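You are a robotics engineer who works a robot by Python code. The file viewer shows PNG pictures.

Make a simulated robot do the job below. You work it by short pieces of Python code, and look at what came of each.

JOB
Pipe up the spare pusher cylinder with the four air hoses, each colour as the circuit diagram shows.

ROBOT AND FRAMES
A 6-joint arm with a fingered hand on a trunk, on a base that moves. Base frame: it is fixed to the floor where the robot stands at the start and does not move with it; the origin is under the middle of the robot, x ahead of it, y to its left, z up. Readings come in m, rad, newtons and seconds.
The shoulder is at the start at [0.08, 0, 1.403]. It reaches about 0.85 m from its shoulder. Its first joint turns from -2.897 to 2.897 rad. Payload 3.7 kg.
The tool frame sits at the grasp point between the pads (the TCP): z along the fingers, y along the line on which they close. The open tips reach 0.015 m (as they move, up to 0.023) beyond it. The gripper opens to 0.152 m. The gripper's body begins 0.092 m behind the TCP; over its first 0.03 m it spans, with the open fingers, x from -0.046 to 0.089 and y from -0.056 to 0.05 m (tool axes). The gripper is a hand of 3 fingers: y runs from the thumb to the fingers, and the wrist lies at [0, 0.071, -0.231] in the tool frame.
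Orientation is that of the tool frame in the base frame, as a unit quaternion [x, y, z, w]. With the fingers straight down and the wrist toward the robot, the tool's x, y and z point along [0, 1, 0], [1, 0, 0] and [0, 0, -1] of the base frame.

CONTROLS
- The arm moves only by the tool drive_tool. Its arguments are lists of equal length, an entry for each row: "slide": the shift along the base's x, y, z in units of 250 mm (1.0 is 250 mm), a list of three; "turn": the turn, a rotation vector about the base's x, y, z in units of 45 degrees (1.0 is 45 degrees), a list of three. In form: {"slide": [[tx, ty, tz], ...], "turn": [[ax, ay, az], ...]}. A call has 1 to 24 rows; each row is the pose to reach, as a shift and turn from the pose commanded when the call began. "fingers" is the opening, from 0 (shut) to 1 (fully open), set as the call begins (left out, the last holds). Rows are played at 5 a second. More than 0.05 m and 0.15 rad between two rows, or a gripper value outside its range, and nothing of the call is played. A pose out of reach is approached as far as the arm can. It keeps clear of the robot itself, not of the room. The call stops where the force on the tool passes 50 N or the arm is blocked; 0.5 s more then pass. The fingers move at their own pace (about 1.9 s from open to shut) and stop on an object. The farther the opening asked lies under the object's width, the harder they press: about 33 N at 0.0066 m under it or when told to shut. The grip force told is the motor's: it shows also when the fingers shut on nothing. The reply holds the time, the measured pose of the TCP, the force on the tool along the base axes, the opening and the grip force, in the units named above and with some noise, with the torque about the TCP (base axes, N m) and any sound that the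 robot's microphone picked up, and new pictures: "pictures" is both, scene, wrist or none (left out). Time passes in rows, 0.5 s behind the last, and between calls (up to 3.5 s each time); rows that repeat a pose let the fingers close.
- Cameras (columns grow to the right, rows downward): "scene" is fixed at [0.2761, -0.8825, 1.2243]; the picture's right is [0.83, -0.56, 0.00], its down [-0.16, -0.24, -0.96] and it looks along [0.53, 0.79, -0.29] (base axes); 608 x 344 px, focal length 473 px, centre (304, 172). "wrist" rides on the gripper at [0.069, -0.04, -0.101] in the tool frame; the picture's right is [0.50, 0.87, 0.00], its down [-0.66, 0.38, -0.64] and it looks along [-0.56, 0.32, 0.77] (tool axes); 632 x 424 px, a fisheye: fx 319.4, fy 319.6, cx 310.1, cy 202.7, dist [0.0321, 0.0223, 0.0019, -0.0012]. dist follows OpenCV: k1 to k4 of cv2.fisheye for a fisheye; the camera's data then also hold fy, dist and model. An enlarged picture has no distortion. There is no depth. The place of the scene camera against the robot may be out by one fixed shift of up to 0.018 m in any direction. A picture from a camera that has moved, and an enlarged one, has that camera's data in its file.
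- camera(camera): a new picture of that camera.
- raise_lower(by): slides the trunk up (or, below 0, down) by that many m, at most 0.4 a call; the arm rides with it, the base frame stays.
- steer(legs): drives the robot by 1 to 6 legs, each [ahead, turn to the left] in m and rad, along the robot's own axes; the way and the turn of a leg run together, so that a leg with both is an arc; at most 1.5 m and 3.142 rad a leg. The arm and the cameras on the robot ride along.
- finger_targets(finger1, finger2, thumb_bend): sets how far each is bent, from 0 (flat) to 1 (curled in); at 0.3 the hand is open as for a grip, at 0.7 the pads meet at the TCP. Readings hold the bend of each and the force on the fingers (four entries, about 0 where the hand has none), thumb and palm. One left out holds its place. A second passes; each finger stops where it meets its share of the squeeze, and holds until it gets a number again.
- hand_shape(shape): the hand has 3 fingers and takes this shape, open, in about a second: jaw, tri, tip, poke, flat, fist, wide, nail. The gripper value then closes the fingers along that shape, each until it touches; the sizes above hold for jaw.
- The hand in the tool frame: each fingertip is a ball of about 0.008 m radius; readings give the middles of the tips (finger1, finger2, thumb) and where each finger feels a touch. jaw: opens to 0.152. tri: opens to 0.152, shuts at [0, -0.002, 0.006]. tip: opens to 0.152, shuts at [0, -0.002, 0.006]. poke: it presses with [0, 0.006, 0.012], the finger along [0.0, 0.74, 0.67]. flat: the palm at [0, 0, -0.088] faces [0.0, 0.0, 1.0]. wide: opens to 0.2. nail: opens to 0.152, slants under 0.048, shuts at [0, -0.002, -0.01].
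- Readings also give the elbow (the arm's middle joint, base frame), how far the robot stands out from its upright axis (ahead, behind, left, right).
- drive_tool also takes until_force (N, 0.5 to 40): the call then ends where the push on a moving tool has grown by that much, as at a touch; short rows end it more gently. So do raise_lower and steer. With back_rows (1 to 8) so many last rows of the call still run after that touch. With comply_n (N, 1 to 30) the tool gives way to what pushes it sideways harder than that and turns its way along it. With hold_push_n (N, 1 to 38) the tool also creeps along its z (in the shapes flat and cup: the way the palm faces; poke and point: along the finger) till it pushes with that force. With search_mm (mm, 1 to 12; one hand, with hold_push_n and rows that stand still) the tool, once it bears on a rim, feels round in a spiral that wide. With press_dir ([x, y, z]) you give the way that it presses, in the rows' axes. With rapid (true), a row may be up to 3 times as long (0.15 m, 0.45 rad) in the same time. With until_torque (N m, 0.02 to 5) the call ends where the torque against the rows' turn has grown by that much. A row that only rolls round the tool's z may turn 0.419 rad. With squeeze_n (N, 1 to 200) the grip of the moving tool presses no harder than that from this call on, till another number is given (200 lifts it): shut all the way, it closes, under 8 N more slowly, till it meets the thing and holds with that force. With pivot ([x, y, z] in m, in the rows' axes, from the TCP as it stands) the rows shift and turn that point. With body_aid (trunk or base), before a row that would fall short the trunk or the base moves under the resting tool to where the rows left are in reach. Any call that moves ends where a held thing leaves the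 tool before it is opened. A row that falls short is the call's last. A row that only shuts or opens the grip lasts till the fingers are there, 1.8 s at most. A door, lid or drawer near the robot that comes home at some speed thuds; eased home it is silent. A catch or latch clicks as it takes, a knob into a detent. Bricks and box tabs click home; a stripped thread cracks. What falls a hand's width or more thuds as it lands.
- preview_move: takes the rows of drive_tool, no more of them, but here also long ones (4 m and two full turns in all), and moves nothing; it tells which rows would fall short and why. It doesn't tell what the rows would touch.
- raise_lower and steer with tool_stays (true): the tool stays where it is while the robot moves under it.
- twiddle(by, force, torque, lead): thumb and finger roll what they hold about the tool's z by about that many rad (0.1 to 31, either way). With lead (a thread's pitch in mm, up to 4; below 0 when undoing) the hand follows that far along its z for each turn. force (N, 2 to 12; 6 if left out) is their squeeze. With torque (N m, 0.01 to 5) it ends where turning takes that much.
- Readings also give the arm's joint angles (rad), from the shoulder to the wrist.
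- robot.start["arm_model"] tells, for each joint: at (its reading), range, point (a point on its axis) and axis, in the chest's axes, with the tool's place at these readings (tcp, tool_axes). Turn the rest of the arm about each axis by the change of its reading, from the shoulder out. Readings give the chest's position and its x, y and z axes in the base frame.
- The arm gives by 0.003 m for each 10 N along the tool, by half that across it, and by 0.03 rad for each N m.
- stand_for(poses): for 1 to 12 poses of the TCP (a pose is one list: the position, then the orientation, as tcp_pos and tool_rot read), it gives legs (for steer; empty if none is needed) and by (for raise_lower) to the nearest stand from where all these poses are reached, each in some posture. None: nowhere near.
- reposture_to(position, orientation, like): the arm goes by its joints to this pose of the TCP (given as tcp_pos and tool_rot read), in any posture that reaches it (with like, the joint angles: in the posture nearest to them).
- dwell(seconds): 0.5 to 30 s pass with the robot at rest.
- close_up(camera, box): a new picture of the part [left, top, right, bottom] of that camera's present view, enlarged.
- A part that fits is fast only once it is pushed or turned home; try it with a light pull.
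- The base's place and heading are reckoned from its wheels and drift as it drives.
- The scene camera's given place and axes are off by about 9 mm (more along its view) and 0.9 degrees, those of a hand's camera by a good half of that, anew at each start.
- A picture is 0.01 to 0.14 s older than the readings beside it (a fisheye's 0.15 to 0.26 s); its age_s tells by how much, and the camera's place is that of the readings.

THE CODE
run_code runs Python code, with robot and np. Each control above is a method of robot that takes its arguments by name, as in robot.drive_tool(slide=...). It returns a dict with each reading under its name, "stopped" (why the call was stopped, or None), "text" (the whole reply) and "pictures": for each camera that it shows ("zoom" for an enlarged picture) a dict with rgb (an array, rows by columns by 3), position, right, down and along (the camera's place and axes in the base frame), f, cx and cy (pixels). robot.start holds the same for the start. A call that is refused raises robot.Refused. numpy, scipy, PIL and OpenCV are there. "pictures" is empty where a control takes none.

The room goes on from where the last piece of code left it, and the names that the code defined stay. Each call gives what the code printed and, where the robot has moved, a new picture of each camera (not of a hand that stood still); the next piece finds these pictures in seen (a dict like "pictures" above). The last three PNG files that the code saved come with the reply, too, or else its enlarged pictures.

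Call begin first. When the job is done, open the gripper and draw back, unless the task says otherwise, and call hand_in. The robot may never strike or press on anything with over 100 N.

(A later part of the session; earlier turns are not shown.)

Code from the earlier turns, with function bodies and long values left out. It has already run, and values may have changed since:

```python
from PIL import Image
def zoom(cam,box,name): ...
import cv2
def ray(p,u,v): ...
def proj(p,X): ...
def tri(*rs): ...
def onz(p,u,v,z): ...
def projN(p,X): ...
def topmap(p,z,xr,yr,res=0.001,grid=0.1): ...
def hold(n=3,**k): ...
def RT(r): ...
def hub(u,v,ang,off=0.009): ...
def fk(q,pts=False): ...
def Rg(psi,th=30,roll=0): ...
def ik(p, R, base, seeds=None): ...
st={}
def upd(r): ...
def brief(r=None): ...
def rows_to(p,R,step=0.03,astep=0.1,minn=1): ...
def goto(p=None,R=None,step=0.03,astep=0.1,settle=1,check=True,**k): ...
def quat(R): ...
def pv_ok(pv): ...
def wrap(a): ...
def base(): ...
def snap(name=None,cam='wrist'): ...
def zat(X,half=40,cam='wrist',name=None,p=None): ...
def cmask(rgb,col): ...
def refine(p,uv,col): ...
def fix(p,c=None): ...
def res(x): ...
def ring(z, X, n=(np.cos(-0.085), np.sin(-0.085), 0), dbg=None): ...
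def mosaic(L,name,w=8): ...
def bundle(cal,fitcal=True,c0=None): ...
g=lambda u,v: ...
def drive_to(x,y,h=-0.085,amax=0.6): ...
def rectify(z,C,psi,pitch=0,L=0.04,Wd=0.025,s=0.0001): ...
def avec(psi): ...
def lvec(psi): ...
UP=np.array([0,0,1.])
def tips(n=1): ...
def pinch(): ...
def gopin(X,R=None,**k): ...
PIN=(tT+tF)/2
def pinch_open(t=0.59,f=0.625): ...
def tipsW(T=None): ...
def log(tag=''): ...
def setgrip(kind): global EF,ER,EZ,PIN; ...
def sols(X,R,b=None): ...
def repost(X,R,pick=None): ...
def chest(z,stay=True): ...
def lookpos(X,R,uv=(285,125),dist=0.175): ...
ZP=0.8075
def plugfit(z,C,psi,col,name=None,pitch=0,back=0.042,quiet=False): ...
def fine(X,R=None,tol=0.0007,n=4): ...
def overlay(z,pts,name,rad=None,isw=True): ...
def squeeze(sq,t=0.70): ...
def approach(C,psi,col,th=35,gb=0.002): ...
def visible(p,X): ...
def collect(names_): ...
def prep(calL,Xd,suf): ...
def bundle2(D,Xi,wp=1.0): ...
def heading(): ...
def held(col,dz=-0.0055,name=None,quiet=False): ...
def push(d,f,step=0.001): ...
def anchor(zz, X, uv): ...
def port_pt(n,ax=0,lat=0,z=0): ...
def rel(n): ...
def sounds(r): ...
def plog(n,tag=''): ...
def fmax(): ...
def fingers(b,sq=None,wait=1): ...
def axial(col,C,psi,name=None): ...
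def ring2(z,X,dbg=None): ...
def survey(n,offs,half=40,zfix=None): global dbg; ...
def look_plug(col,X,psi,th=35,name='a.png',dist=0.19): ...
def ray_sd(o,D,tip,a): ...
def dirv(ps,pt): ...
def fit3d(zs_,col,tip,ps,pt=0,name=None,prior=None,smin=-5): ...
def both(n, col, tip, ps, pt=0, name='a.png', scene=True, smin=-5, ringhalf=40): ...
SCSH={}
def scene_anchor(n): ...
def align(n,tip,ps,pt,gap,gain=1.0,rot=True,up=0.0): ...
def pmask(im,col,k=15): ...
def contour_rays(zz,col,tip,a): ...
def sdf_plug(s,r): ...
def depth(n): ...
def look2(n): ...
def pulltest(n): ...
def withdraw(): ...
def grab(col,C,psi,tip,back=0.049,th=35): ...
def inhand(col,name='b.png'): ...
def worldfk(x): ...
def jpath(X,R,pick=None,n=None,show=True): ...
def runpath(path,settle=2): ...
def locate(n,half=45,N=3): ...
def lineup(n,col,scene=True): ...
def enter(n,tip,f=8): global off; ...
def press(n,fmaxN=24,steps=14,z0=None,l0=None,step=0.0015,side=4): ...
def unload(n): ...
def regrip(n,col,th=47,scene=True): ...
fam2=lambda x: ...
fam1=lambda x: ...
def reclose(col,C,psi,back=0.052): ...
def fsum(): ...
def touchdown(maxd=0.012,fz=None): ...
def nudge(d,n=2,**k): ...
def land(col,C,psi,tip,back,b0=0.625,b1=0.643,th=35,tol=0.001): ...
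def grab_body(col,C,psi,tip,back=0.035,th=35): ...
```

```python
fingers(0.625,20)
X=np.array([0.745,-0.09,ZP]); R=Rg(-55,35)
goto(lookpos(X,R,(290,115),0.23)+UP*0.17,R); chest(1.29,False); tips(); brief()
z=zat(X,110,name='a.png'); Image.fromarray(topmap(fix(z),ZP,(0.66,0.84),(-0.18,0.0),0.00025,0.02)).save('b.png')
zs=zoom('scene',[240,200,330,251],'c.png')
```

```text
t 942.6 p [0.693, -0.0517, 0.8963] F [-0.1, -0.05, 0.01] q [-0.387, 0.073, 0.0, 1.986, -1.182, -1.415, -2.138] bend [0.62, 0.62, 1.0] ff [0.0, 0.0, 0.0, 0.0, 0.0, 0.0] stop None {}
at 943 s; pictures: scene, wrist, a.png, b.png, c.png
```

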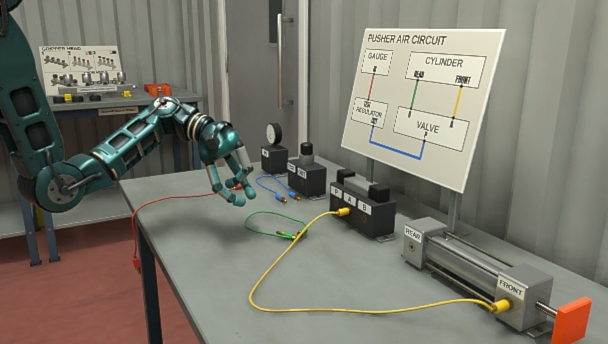

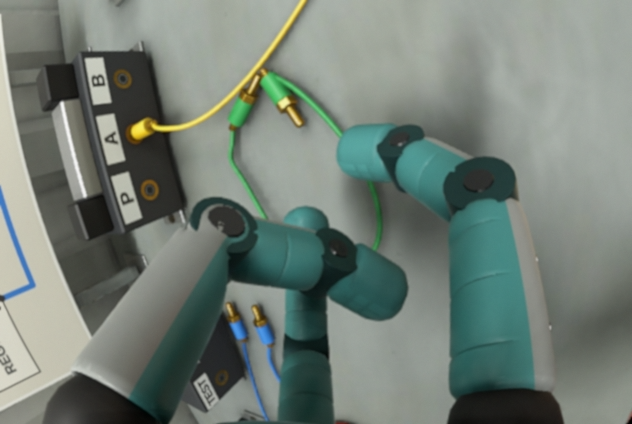

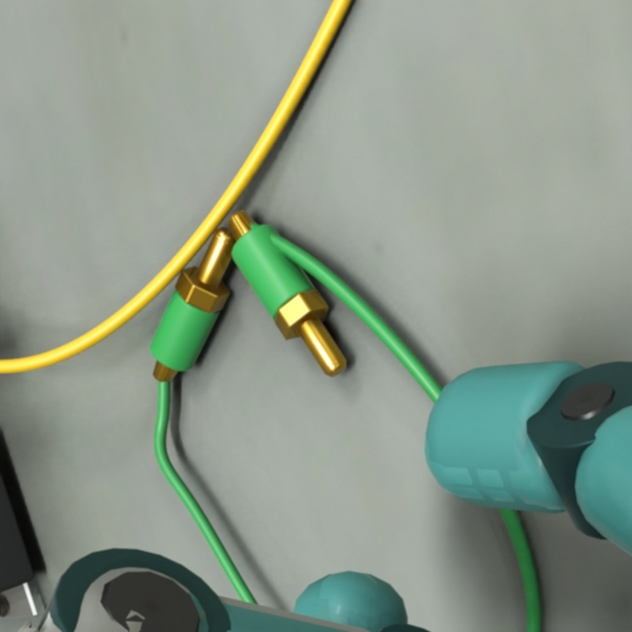

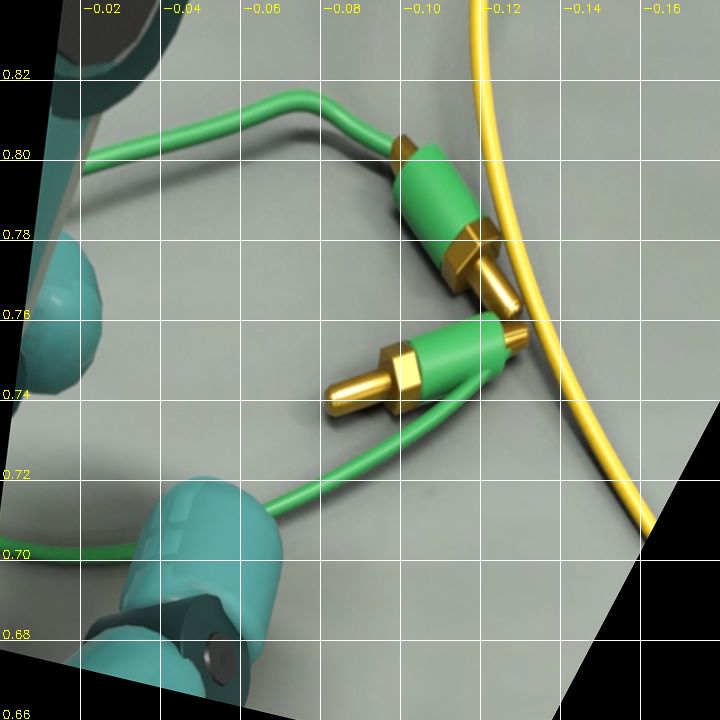

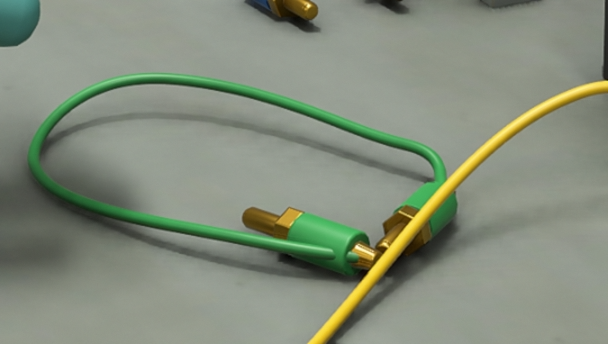

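```python
Image.fromarray(topmap(snap(cam='scene'),0.806,(0.5,0.95),(-0.3,0.3),0.0008,0.05)).save('a.png')
for X,ps in [([0.75,-0.01,0.812],-45),([0.70,0.10,0.812],-35),([0.62,0.11,0.812],-25),([0.575,0.085,0.812],-25)]:
    print([np.round(x,2).tolist() for x in sols(X,Rg(ps,20),base()[:3]+(1.33,))])
```

```text
[[-0.3, 0.21, 1.52, -0.9, -1.16, -2.04]]
[[-0.61, 0.12, 1.65, -0.94, -1.29, -1.99]]
[[-0.74, -0.12, 1.92, -0.92, -1.28, -2.04]]
[[-0.77, -0.28, 2.06, -0.93, -1.29, -2.0]]
at 943 s; pictures: a.png
```

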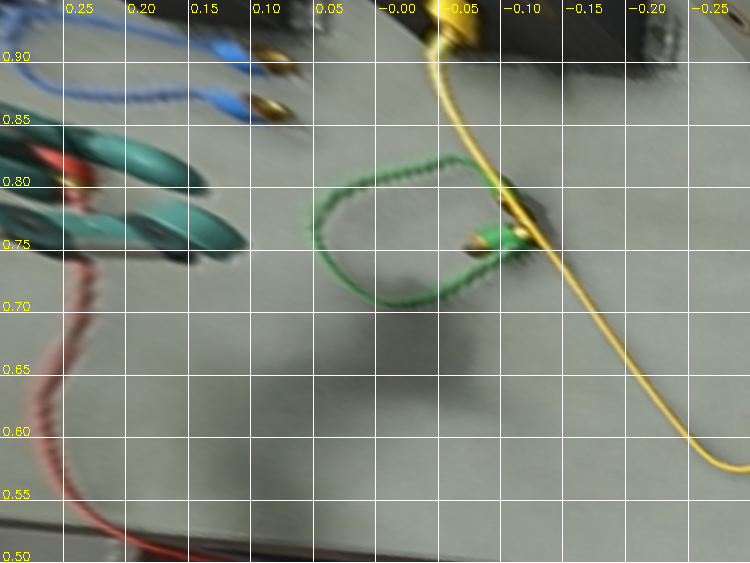

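```python
p=snap('a.png'); s=snap('b.png','scene'); log()
Image.fromarray(topmap(fix(p),0.806,(0.55,0.98),(-0.35,0.3),res=0.0008)).save('c.png')
```

```text
pin [ 0.6903 -0.0479  0.8869] F [-0.1, -0.05, 0.01] f1 [0.0199 0.0117 0.0054] f2 [-0.0216  0.0125  0.0057] th [-0.0002  0.03   -0.04  ] ff [0.0, 0.0] 0.0 Wz [0.8853 0.8844 0.9119]
at 943 s; pictures: a.png, b.png, c.png
```

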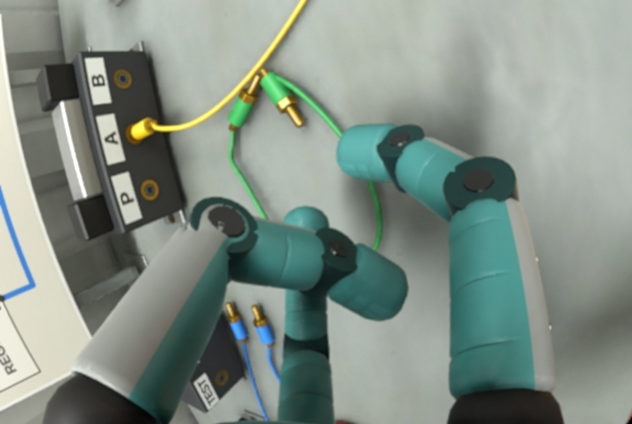

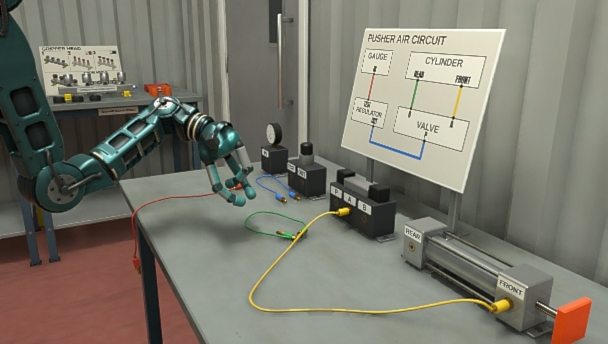

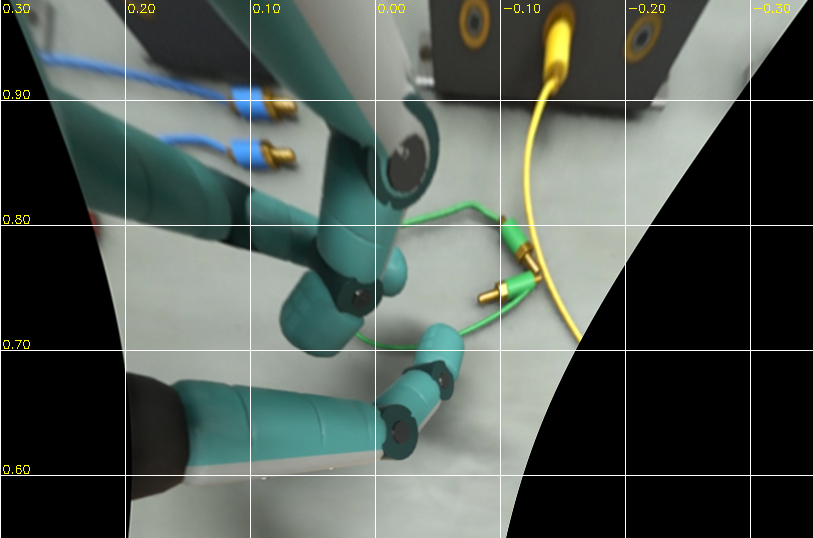

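```python
chest(1.33); fingers(0.70,8,2)
R=Rg(-45,20); gopin([0.752,-0.02,0.86],R,step=0.02,astep=0.08,settle=2); log()
p=snap('a.png'); 
gopin([0.752,-0.02,0.822],R,step=0.008,settle=2); tips(); log(); print(tipsW())
p=snap('b.png'); zat(pinch(),40,'scene','c.png'); brief()
```

```text
pin [ 0.7494 -0.021   0.8592] F [0.1, -0.01, -0.19] f1 [0.0077 0.0036 0.0061] f2 [-0.0072  0.0041  0.006 ] th [-0.0005  0.0279 -0.0437] ff [0.0, 0.0] 0.0 Wz [0.8601 0.8601 0.8986] 
 pin [ 0.7532 -0.0203  0.8216] F [-0.05, 0.53, -0.1] f1 [0.0077 0.0036 0.0061] f2 [-0.0072  0.0041  0.006 ] th [-0.0002  0.0278 -0.0442] ff [0.0, 0.1] 0.0 Wz [0.8226 0.8224 0.8615] 
[[ 0.7517 -0.0297  0.8226]
 [ 0.7619 -0.0189  0.8224]
 [ 0.7293  0.0043  0.8615]]
t 950.7 p [0.7581, -0.0252, 0.8295] F [-0.05, 0.53, -0.1] q [-0.264, 0.22, 0.0, 1.557, -0.873, -1.169, -2.101] bend [0.7, 0.7, 1.0] ff [0.0, 0.1, 0.1, 0.0, 0.0, 0.1] stop None {}
at 951 s; pictures: scene, wrist, a.png, b.png, c.png
```

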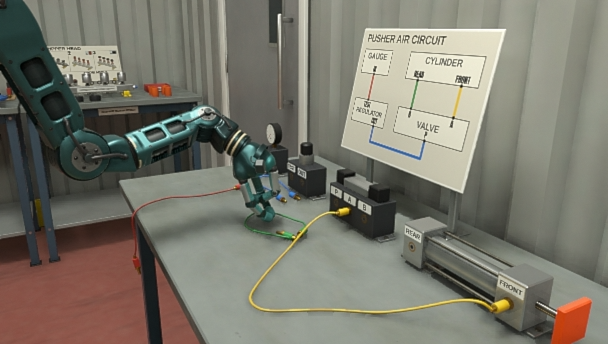

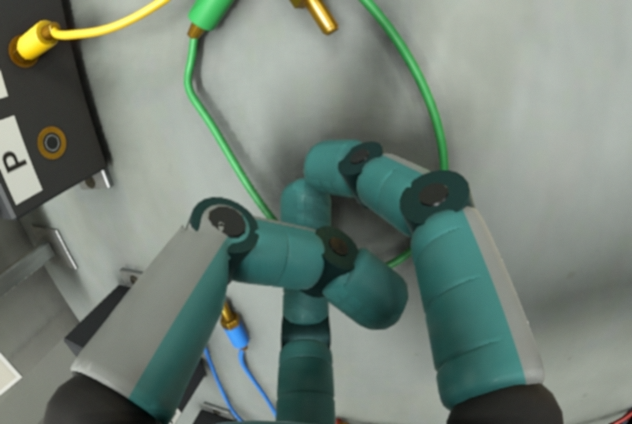

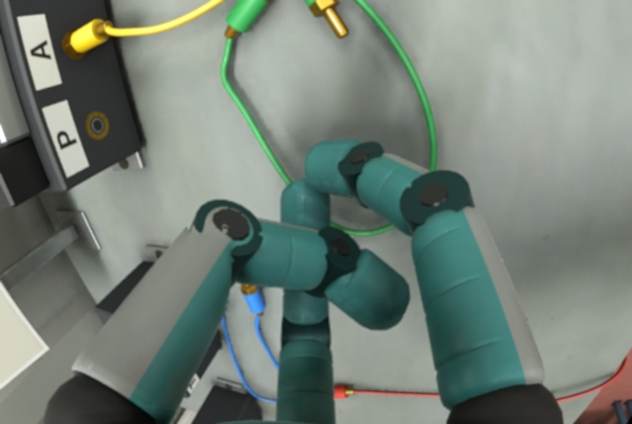

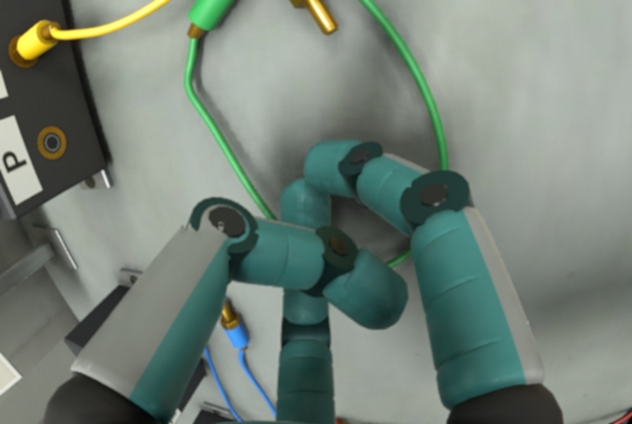

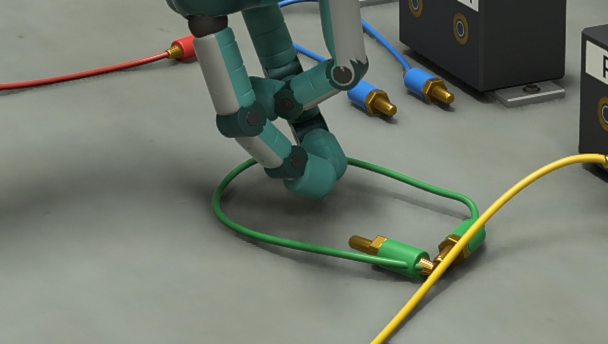

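```python
touchdown(0.018); log('touch'); zt=pinch()[2]
zd=zt+0.0022
gopin([0.752,0.02,zd],Rg(-45,20),step=0.008,settle=1); log()
gopin([0.73,0.07,zd],Rg(-42,20),step=0.008,settle=2); log(); zat(pinch()+[0.02,-0.08,0],45,'scene','a.png')
gopin([0.70,0.105,zd],Rg(-35,20),step=0.008,settle=2); log(); zat(pinch()+[0.02,-0.08,0],45,'scene','b.png'); brief()
```

```text
NUDGE stopped in row 3: the held thing left the tool; the commanded pose is now the measured one
touch pin [ 0.7536 -0.0215  0.8103] F [-0.02, 1.02, 0.97] f1 [0.0077 0.0038 0.0059] f2 [-0.0071  0.0045  0.0065] th [-0.0005  0.0276 -0.0438] ff [0.0, 0.0] 0.1 Wz [0.8114 0.8105 0.8499] 
 pin [0.7525 0.0211 0.8117] F [-0.1, -0.9, 0.5] f1 [0.0076 0.0042 0.0059] f2 [-0.0078  0.0042  0.0059] th [-0.0001  0.0287 -0.0424] ff [0.1, 0.0] 0.1 Wz [0.8125 0.8125 0.8495] 
 pin [0.7288 0.0705 0.8135] F [0.01, 0.28, 0.05] f1 [0.0076 0.0042 0.0059] f2 [-0.0078  0.0042  0.0059] th [-0.0003  0.028  -0.044 ] ff [0.0, 0.0] 0.0 Wz [0.8144 0.8143 0.8531] 
 pin [0.7017 0.1034 0.8109] F [0.72, 0.26, 1.25] f1 [0.0076 0.0042 0.0059] f2 [-0.0067  0.0043  0.0057] th [-0.0005  0.0274 -0.0448] ff [0.0, 0.0] 0.1 Wz [0.8117 0.8119 0.8516] 
t 967.3 p [0.7074, 0.0994, 0.8187] F [0.72, 0.26, 1.25] q [-0.602, 0.124, 0.0, 1.648, -0.934, -1.286, -1.993] bend [0.7, 0.7, 1.0] ff [0.0, 0.0, 0.0, 0.0, 0.1, 0.0] stop None {}
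at 967 s; pictures: scene, wrist, a.png, b.png
```

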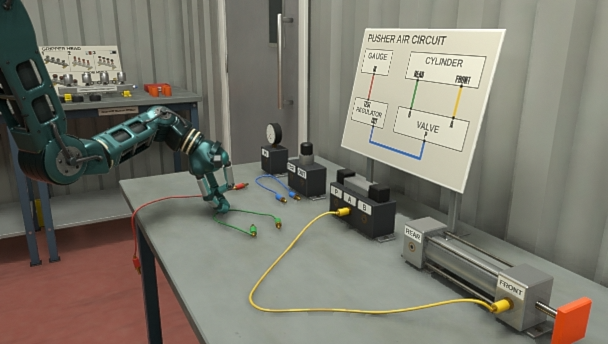

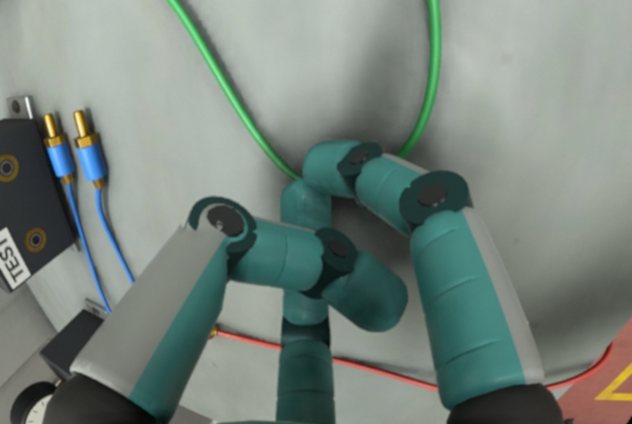

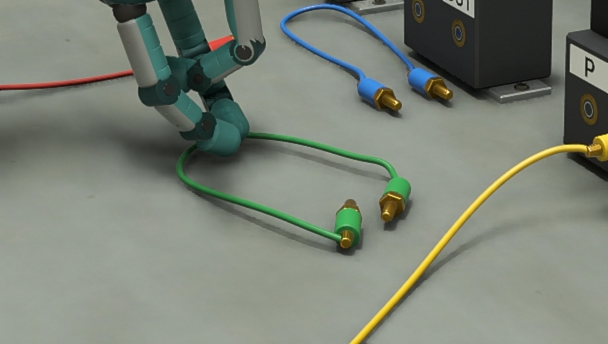

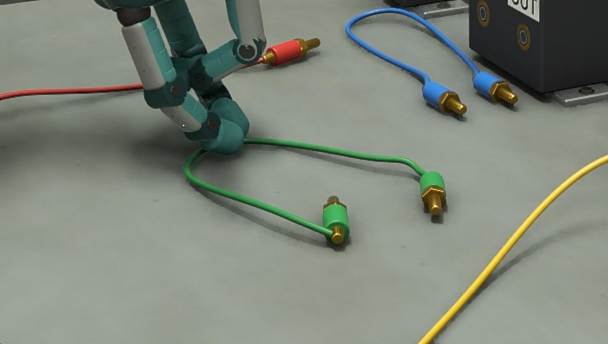

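```python
zd=0.8125
gopin([0.66,0.112,zd],Rg(-30,20),step=0.007,settle=1); log(); 
gopin([0.62,0.11,zd],Rg(-25,20),step=0.007,settle=2); log(); zat(pinch()+[0.08,-0.08,0],45,'scene','a.png')
gopin([0.58,0.09,zd],Rg(-25,20),step=0.007,settle=2); log(); zat(pinch()+[0.08,-0.08,0],45,'scene','b.png'); brief()
```

```text
pin [0.6592 0.1122 0.8135] F [-0.3, 0.1, 0.5] f1 [0.0076 0.0042 0.0059] f2 [-0.0067  0.0043  0.0057] th [-0.0001  0.0283 -0.0443] ff [0.1, 0.0] 0.1 Wz [0.8144 0.8146 0.8531] 
 pin [0.6204 0.11   0.813 ] F [0.0, -0.12, 0.34] f1 [0.0076 0.0042 0.0059] f2 [-0.0067  0.0043  0.0057] th [-0.0001  0.0283 -0.0443] ff [0.0, 0.1] 0.0 Wz [0.8139 0.8141 0.8528] 
 pin [0.5778 0.0904 0.8123] F [-0.11, -0.18, -0.04] f1 [0.0076 0.0042 0.0059] f2 [-0.0067  0.0043  0.0057] th [-0.0001  0.0283 -0.0443] ff [0.0, 0.0] 0.0 Wz [0.8132 0.8133 0.8522] 
t 975.5 p [0.5841, 0.0875, 0.8201] F [-0.11, -0.18, -0.04] q [-0.77, -0.258, 0.0, 2.047, -0.929, -1.295, -2.012] bend [0.7, 0.7, 1.0] ff [0.0, 0.0, 0.0, 0.0, 0.0, 0.1] stop None {}
at 976 s; pictures: scene, wrist, a.png, b.png
```

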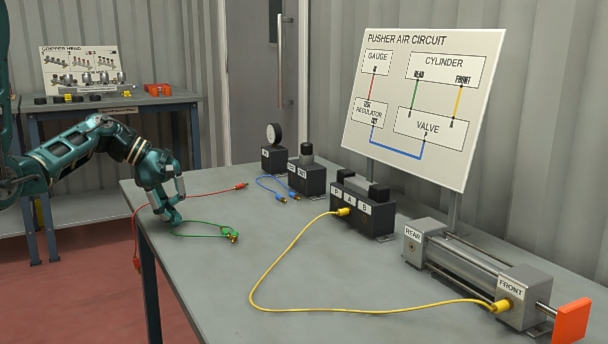

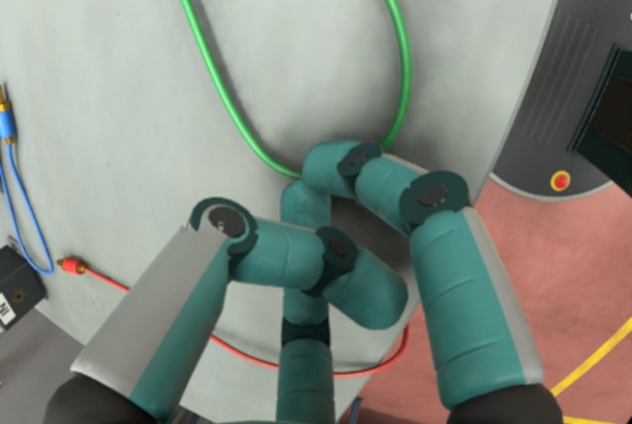

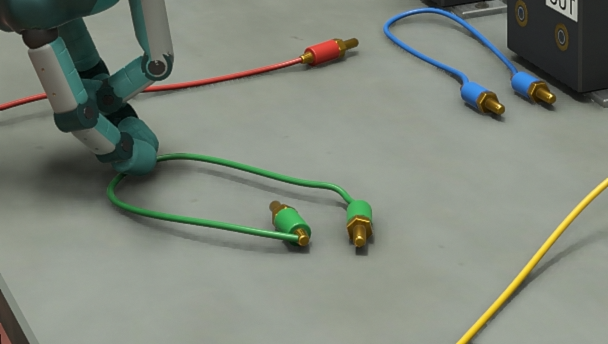

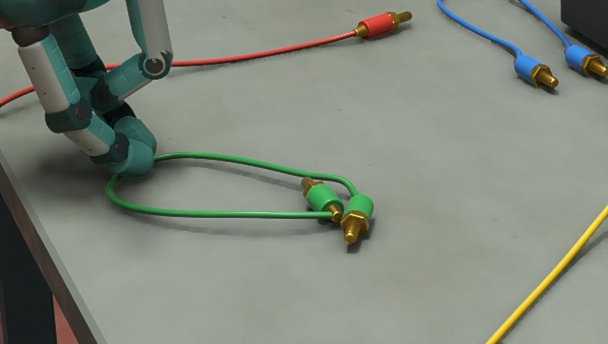

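```python
gopin(pinch()+[0.018,-0.008,0.002],step=0.006); gopin(pinch()+[0.0,0,0.05],step=0.012); fingers(0.60,12)
R=Rg(-50,35); X=np.array([0.69,0.0,0.8075]); goto(lookpos(X,R,(300,90),0.23),R,step=0.02,astep=0.08); tips()
p=snap('a.png'); Image.fromarray(topmap(fix(p),0.8075,(0.55,0.85),(-0.15,0.15),res=0.0005,grid=0.05)).save('b.png'); zat(X,25,'scene','c.png'); brief()
```

```text
t 985.1 p [0.6447, 0.0519, 0.9012] F [-0.03, -0.23, -0.48] q [-0.756, 0.002, 0.0, 1.941, -1.306, -1.614, -1.939] bend [0.6, 0.6, 1.0] ff [0.1, 0.0, 0.1, 0.1, 0.0, 0.0] stop None {}
at 985 s; pictures: scene, wrist, a.png, b.png, c.png
```

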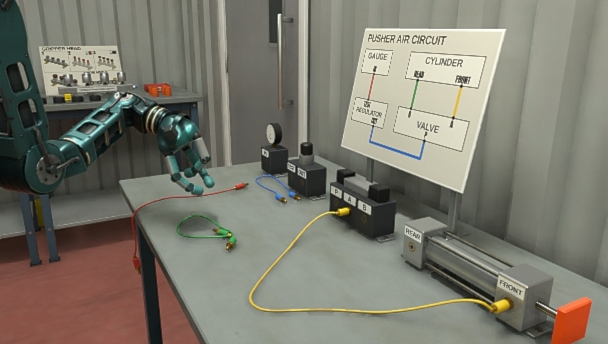

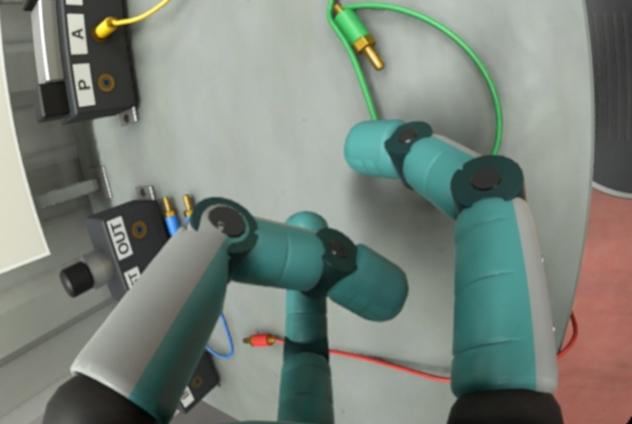

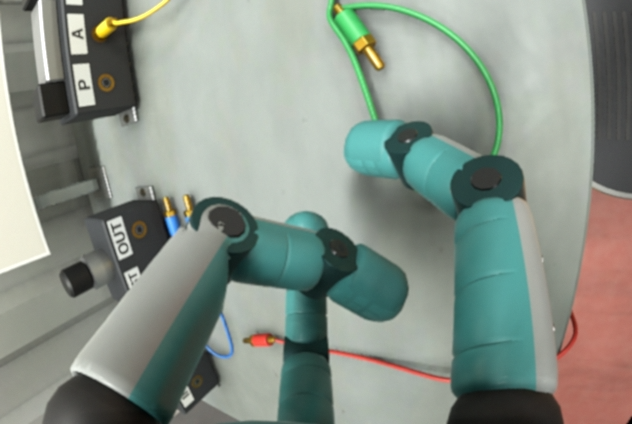

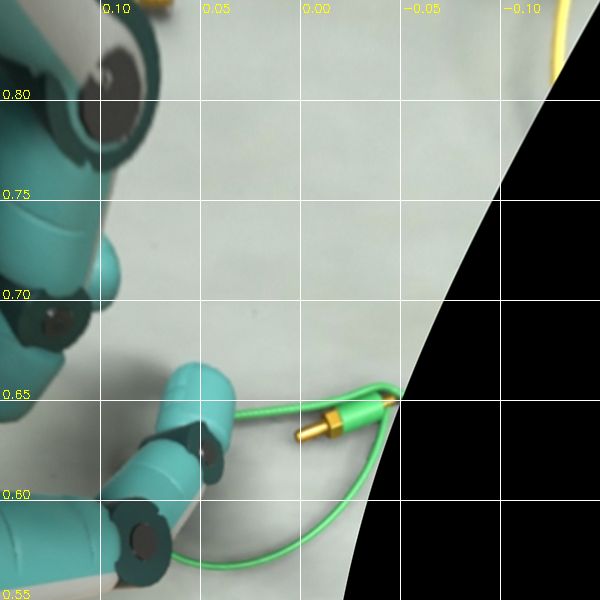

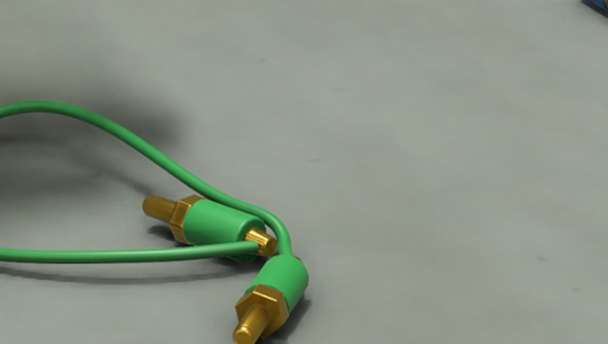

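```python
R=Rg(-60,30); X=np.array([0.635,-0.05,0.8075]); goto(lookpos(X,R,(300,80),0.22),R,step=0.02,astep=0.08); tips()
p=snap('a.png'); Image.fromarray(topmap(fix(p),0.8075,(0.52,0.76),(-0.15,0.1),res=0.0004,grid=0.05)).save('b.png'); brief()
for h in (-160,-140,-120,-100,-80,30,50,70,110):
    for th in (20,35):
        S=sols([0.635,-0.06,0.809],Rg(h,th))
        print(h,th,[np.round(s,2).tolist() for s in S])
```

```text
t 986.8 p [0.6118, 0.0055, 0.8965] F [0.38, -0.02, 0.01] q [-0.648, -0.042, 0.0, 2.033, -1.264, -1.73, -1.963] bend [0.6, 0.6, 0.99] ff [0.0, 0.0, 0.1, 0.0, 0.0, 0.1] stop None {}
-160 20 []
-160 35 []
-140 20 []
-140 35 []
-120 20 []
-120 35 []
-100 20 [[-0.26, 0.23, 1.5, -1.07, -1.94, -1.54]]
-100 35 [[-0.38, 0.29, 1.24, -1.27, -1.99, -1.41]]
-80 20 [[-0.29, 0.08, 1.69, -1.06, -1.68, -1.74]]
-80 35 [[-0.43, 0.1, 1.51, -1.31, -1.72, -1.57]]
30 20 [[0.47, -0.08, 1.88, 0.93, -1.29, 2.02]]
30 35 [[0.64, -0.14, 1.77, 1.28, -1.29, 1.71]]
50 20 [[0.51, 0.05, 1.73, 1.04, -1.61, 1.79]]
50 35 [[0.66, 0.05, 1.57, 1.31, -1.65, 1.6]]
70 20 [[0.5, 0.19, 1.55, 1.07, -1.88, 1.59]]
70 35 [[0.62, 0.25, 1.31, 1.28, -1.93, 1.45]]
110 20 []
110 35 []
at 987 s; pictures: scene, wrist, a.png, b.png
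```

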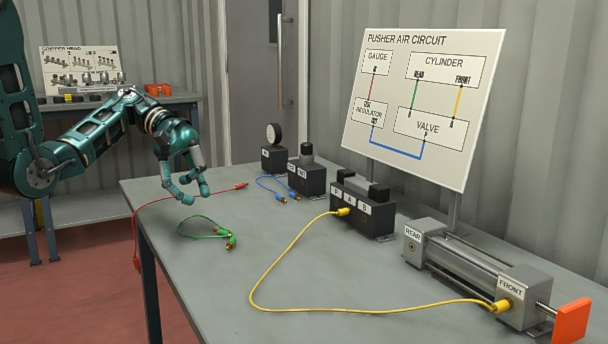

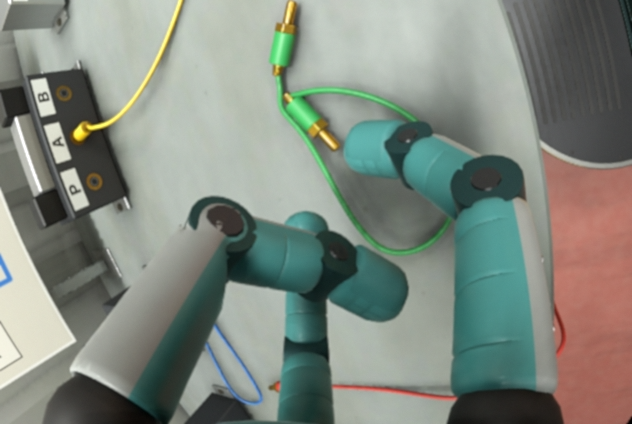

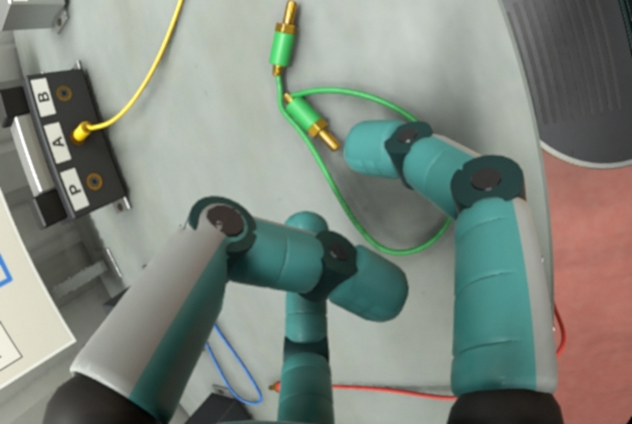

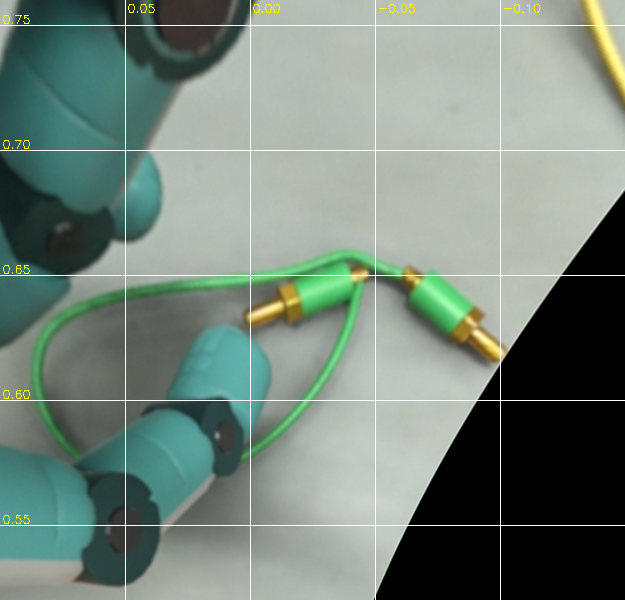

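```python
fingers(0.70,8,2)
R=Rg(-55,20); piv=np.array([0.651,-0.063,0])
def pp(ps,gap=0.0): 
    t=piv+0.044*avec(ps)-(0.0125+gap)*lvec(ps)   # left fingertip
    X=t-0.0075*lvec(-55); X[2]=0.8125; return X
X=pp(-131,0.008); gopin(X+[0,0,0.04],R,step=0.02,astep=0.08); gopin(X+[0,0,0.008],R,step=0.008,settle=2); log(); zat(pinch()+[0.02,0,0],25,'scene','a.png')
gopin(X,R,step=0.003,settle=2); log()
path=[(pp(ps)-R@PIN,R) for ps in np.arange(-134,-84,4.)]
runpath(path); log(); zat(pinch()+[0.0,0,0],25,'scene','b.png'); p=snap('c.png')
```

```text
pin [ 0.5989 -0.0885  0.8207] F [0.31, 0.18, -0.13] f1 [0.0086 0.0042 0.0072] f2 [-0.008   0.0043  0.0065] th [ 0.0001  0.0283 -0.0435] ff [0.0, 0.0] 0.0 Wz [0.8203 0.8209 0.8597] 
 pin [ 0.6025 -0.086   0.8121] F [0.08, 0.27, -0.17] f1 [0.0086 0.0042 0.0072] f2 [-0.008   0.0043  0.0065] th [ 0.0001  0.0283 -0.0435] ff [0.0, 0.0] 0.0 Wz [0.8117 0.8123 0.8511] 
 pin [ 0.6347 -0.1108  0.8115] F [0.07, -0.05, -0.08] f1 [0.0086 0.0042 0.0072] f2 [-0.008   0.0043  0.0065] th [ 0.0003  0.0294 -0.0432] ff [0.1, 0.0] 0.0 Wz [0.8111 0.8117 0.8498]
at 998 s; pictures: scene, wrist, a.png, b.png, c.png
```

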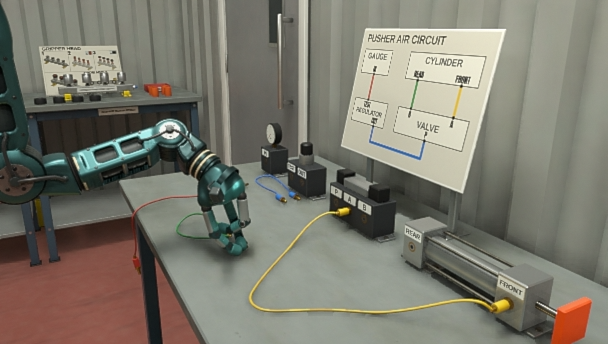

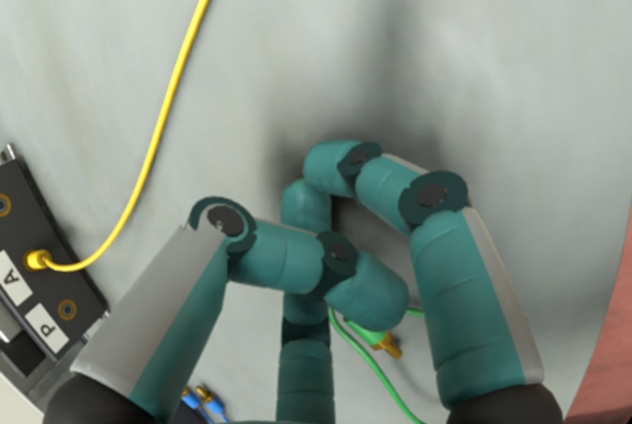

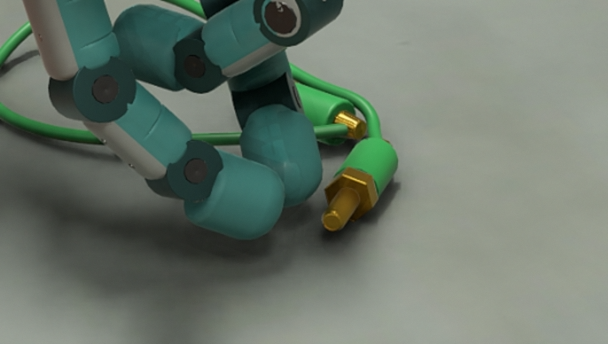

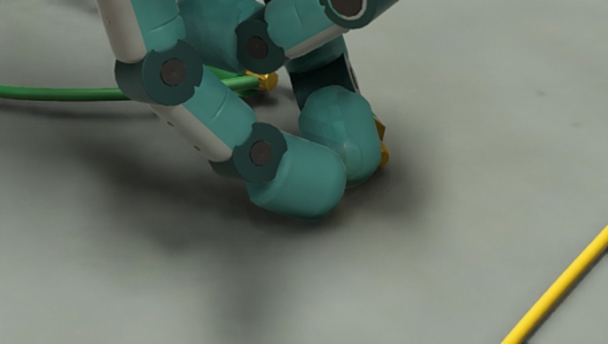

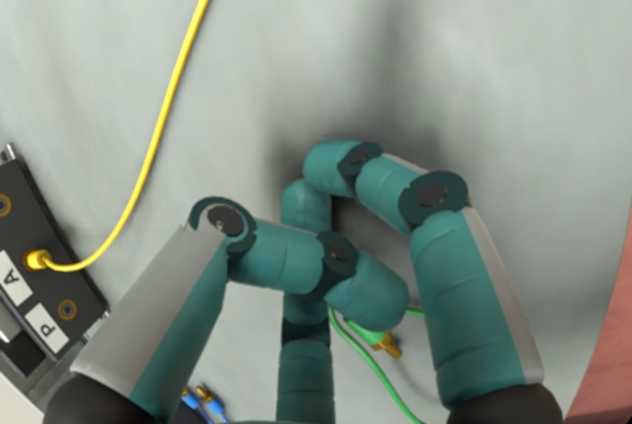

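```python
nudge([-0.006,0,0.002]); gopin(pinch()+[-0.005,0,0.04],step=0.012); fingers(0.60,12)
R=Rg(-65,30); X=np.array([0.655,-0.08,0.8075]); goto(lookpos(X,R,(290,100),0.2),R,step=0.02,astep=0.08); tips()
p=snap('a.png'); Image.fromarray(topmap(fix(p),0.8075,(0.54,0.78),(-0.17,0.08),res=0.0004,grid=0.05)).save('b.png'); brief()
```

```text
t 1006.1 p [0.6338, -0.0326, 0.8777] F [-0.38, -0.15, 0.1] q [-0.483, -0.009, 0.0, 1.925, -1.218, -1.635, -1.911] bend [0.6, 0.6, 1.0] ff [0.0, 0.0, 0.0, 0.0, 0.1, 0.0] stop None {}
at 1006 s; pictures: scene, wrist, a.png, b.png
```

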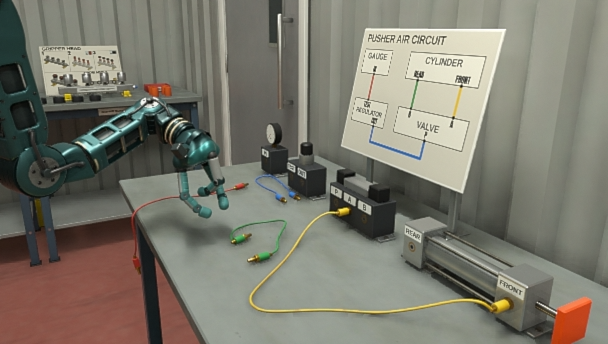

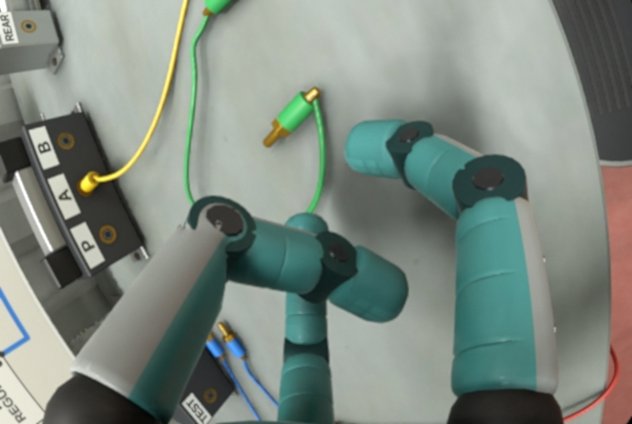

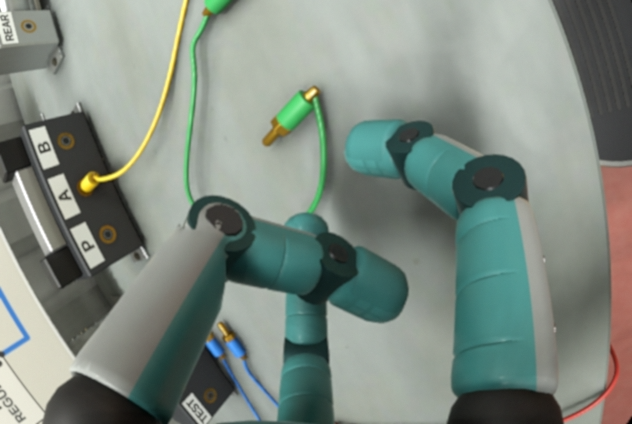

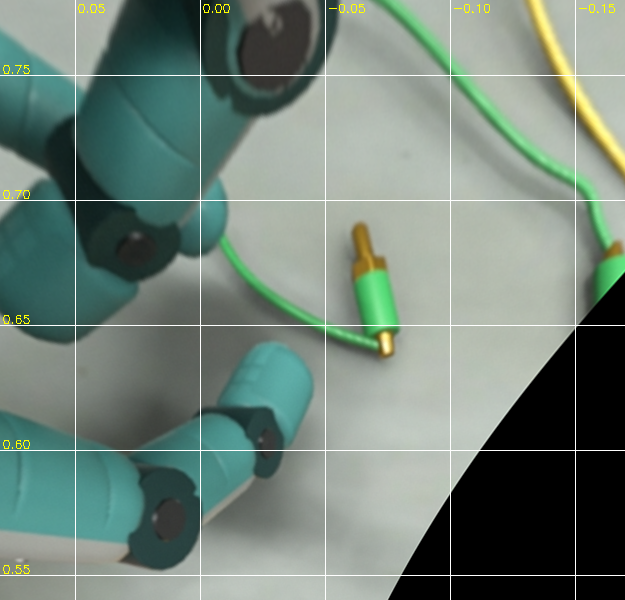

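```python
z1=zat(np.array([0.70,-0.09,0.81]),32,'scene'); tips(6); z2=zat(np.array([0.70,-0.09,0.81]),32,'scene')
Image.fromarray(np.vstack([z1['rgb'],z2['rgb']])).save('a.png')
```

```text
at 1013 s; pictures: scene, wrist, a.png
```

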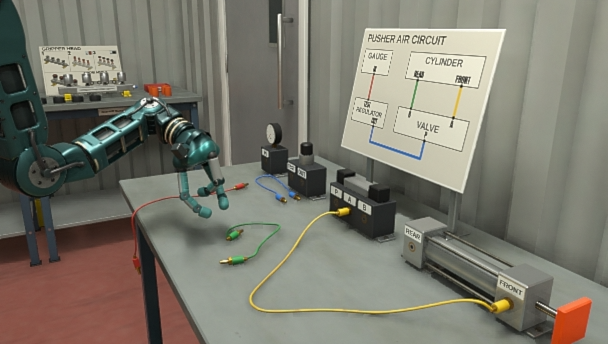

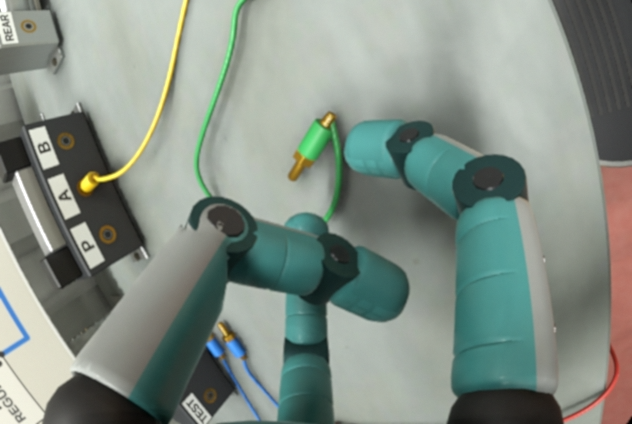

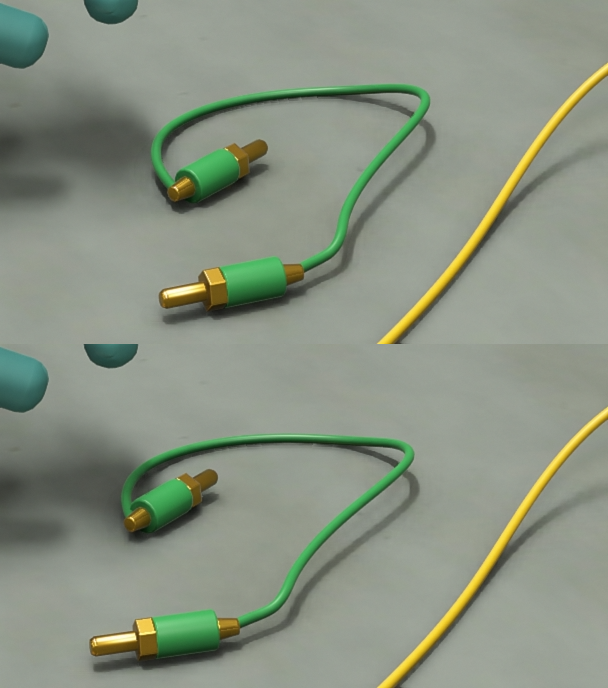

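```python
s=snap(None,'scene'); z=zat(np.array([0.65,-0.09,0.81]),45,'scene','a.png')
z['position']=z['position']+SCSH['A']
Image.fromarray(topmap(z,0.8075,(0.45,0.85),(-0.3,0.15),res=0.0007,grid=0.05)).save('b.png')
print(SCSH)
```

```text
{'FRONT': array([-0.0001,  0.0031,  0.0025]), 'A': array([-0.0034,  0.0031,  0.0006])}
at 1017 s; pictures: a.png, b.png
```

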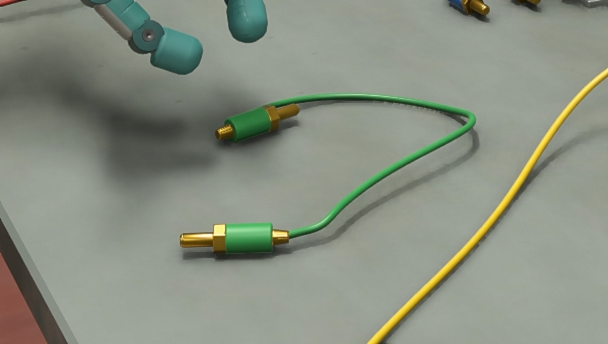

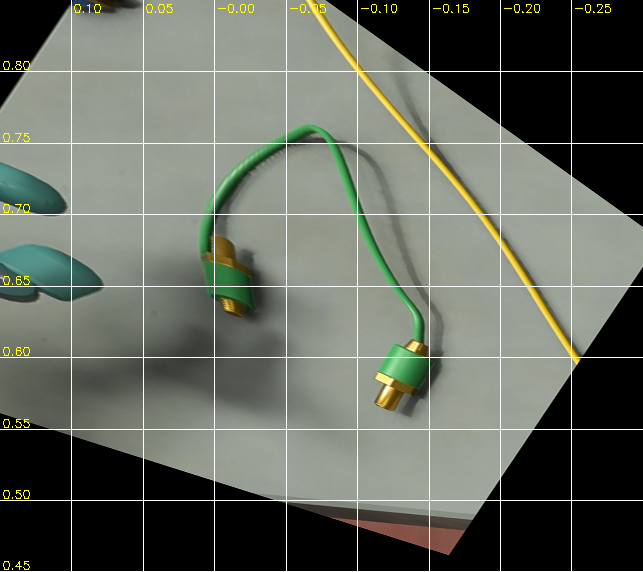

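```python
def blobs(p,X,half=0.09,col='green'):
    p=fix(p); res=0.001; xr=(X[0]-half,X[0]+half); yr=(X[1]-half,X[1]+half)
    im=topmap(p,0.8085,xr,yr,res,0); f=im.astype(int); r,g,b=f[...,0],f[...,1],f[...,2]
    m={'green':(g>r+30)&(g>b+22),'blue':(b>r+50)&(b>g+25),'red':(r>g+60)&(r>b+60)&(g<b+35)}[col].astype('u1')
    gold=((r>b+45)&(r>g+5)&(g>b+20)&(r>1.12*g)).astype('u1')
    m=cv2.morphologyEx(m,cv2.MORPH_CLOSE,np.ones((3,3),'u1'))
    o=cv2.morphologyEx(m,cv2.MORPH_OPEN,cv2.getStructuringElement(cv2.MORPH_ELLIPSE,(11,11)))
    n,lab,stt,cen=cv2.connectedComponentsWithStats(o); out=[]; gy,gx=np.nonzero(gold)
    for i in range(1,n):
        if stt[i,4]<90: continue
        c=cen[i]; d=np.hypot(gx-c[0],gy-c[1]); k=(d>13)&(d<36)
        C=np.array([xr[1]-c[1]*res,yr[1]-c[0]*res,0.8075]); ps=None
        if k.sum()>20:
            v=np.array([-(gy[k]-c[1]),-(gx[k]-c[0])]); w=v.mean(1); kk=(w@v)>0; w=v[:,kk].mean(1); ps=np.degrees(np.arctan2(w[1],w[0]))
        out.append((C,ps))
    out.sort(key=lambda o:np.linalg.norm(o[0][:2]-np.array(X)[:2])); return out,im
def now(): return st['r']['time']
IMS=[]
def trk(X,col='green'):
    o,im=blobs(snap(),X,col=col); IMS.append(im)
    print('t',now(),[(c.round(4).tolist(),None if a is None else round(a)) for c,a in o]); return o[0] if o else (None,None)
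H=-22; TH=22; R=Rg(H,TH); X=np.array([0.65,0.04,0.8075])
upd(robot.finger_targets(finger1=0.55,finger2=0.55))
gopin(X+[-0.035,0.01,0.06],R,step=0.04,astep=0.14,check=False)
C0,p0=trk(X); t0=now()
if C0 is not None:
    gopin(C0-0.025*avec(H)+[0,0,0.035],R,step=0.03,check=False); C1,p1=trk(C0); t1=now()
    if C1 is not None:
        v=(C1-C0)/(t1-t0); G=C1+v*1.3; low=pinch()[2]-tipsW()[:2,2].min(); G[2]=0.8125+low
        print('v',v,'low',low)
        gopin(G+[0,0,0.014],R,step=0.02,settle=0,check=False); C2,p2=trk(C1+v*1.0)
        if C2 is not None: G[:2]=(C2+v*0.8)[:2]
        gopin(G,R,step=0.008,check=False); log(); trk(G)
Image.fromarray(np.hstack(IMS)).save('a.png'); zat(pinch(),30,'scene','b.png'); brief()
```

```text
t 1023.0 [([0.6478, -0.0191, 0.8075], 3)]
t 1024.3 [([0.6476, -0.0159, 0.8075], 3)]
v [-0.0001  0.0024  0.    ] low 0.00489231708547877
t 1025.2 [([0.6502, -0.0164, 0.8075], 3)]
 pin [ 0.6482 -0.0144  0.8172] F [-0.2, 1.1, 0.2] f1 [0.0322 0.0183 0.0066] f2 [-0.0324  0.0183  0.0058] th [-0.0005  0.0299 -0.0405] ff [0.0, 0.1] 0.0 Wz [0.8123 0.8131 0.8516] 
t 1026.0 [([0.6483, -0.0183, 0.8075], 5)]
t 1026.0 p [0.6544, -0.0168, 0.8253] F [-0.2, 1.1, 0.2] q [-0.192, -0.215, 0.0, 2.012, -0.56, -0.845, -2.515] bend [0.55, 0.55, 1.0] ff [0.0, 0.1, 0.0, 0.1, 0.0, 0.1] stop None {}
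at 1026 s; pictures: scene, wrist, a.png, b.png
```

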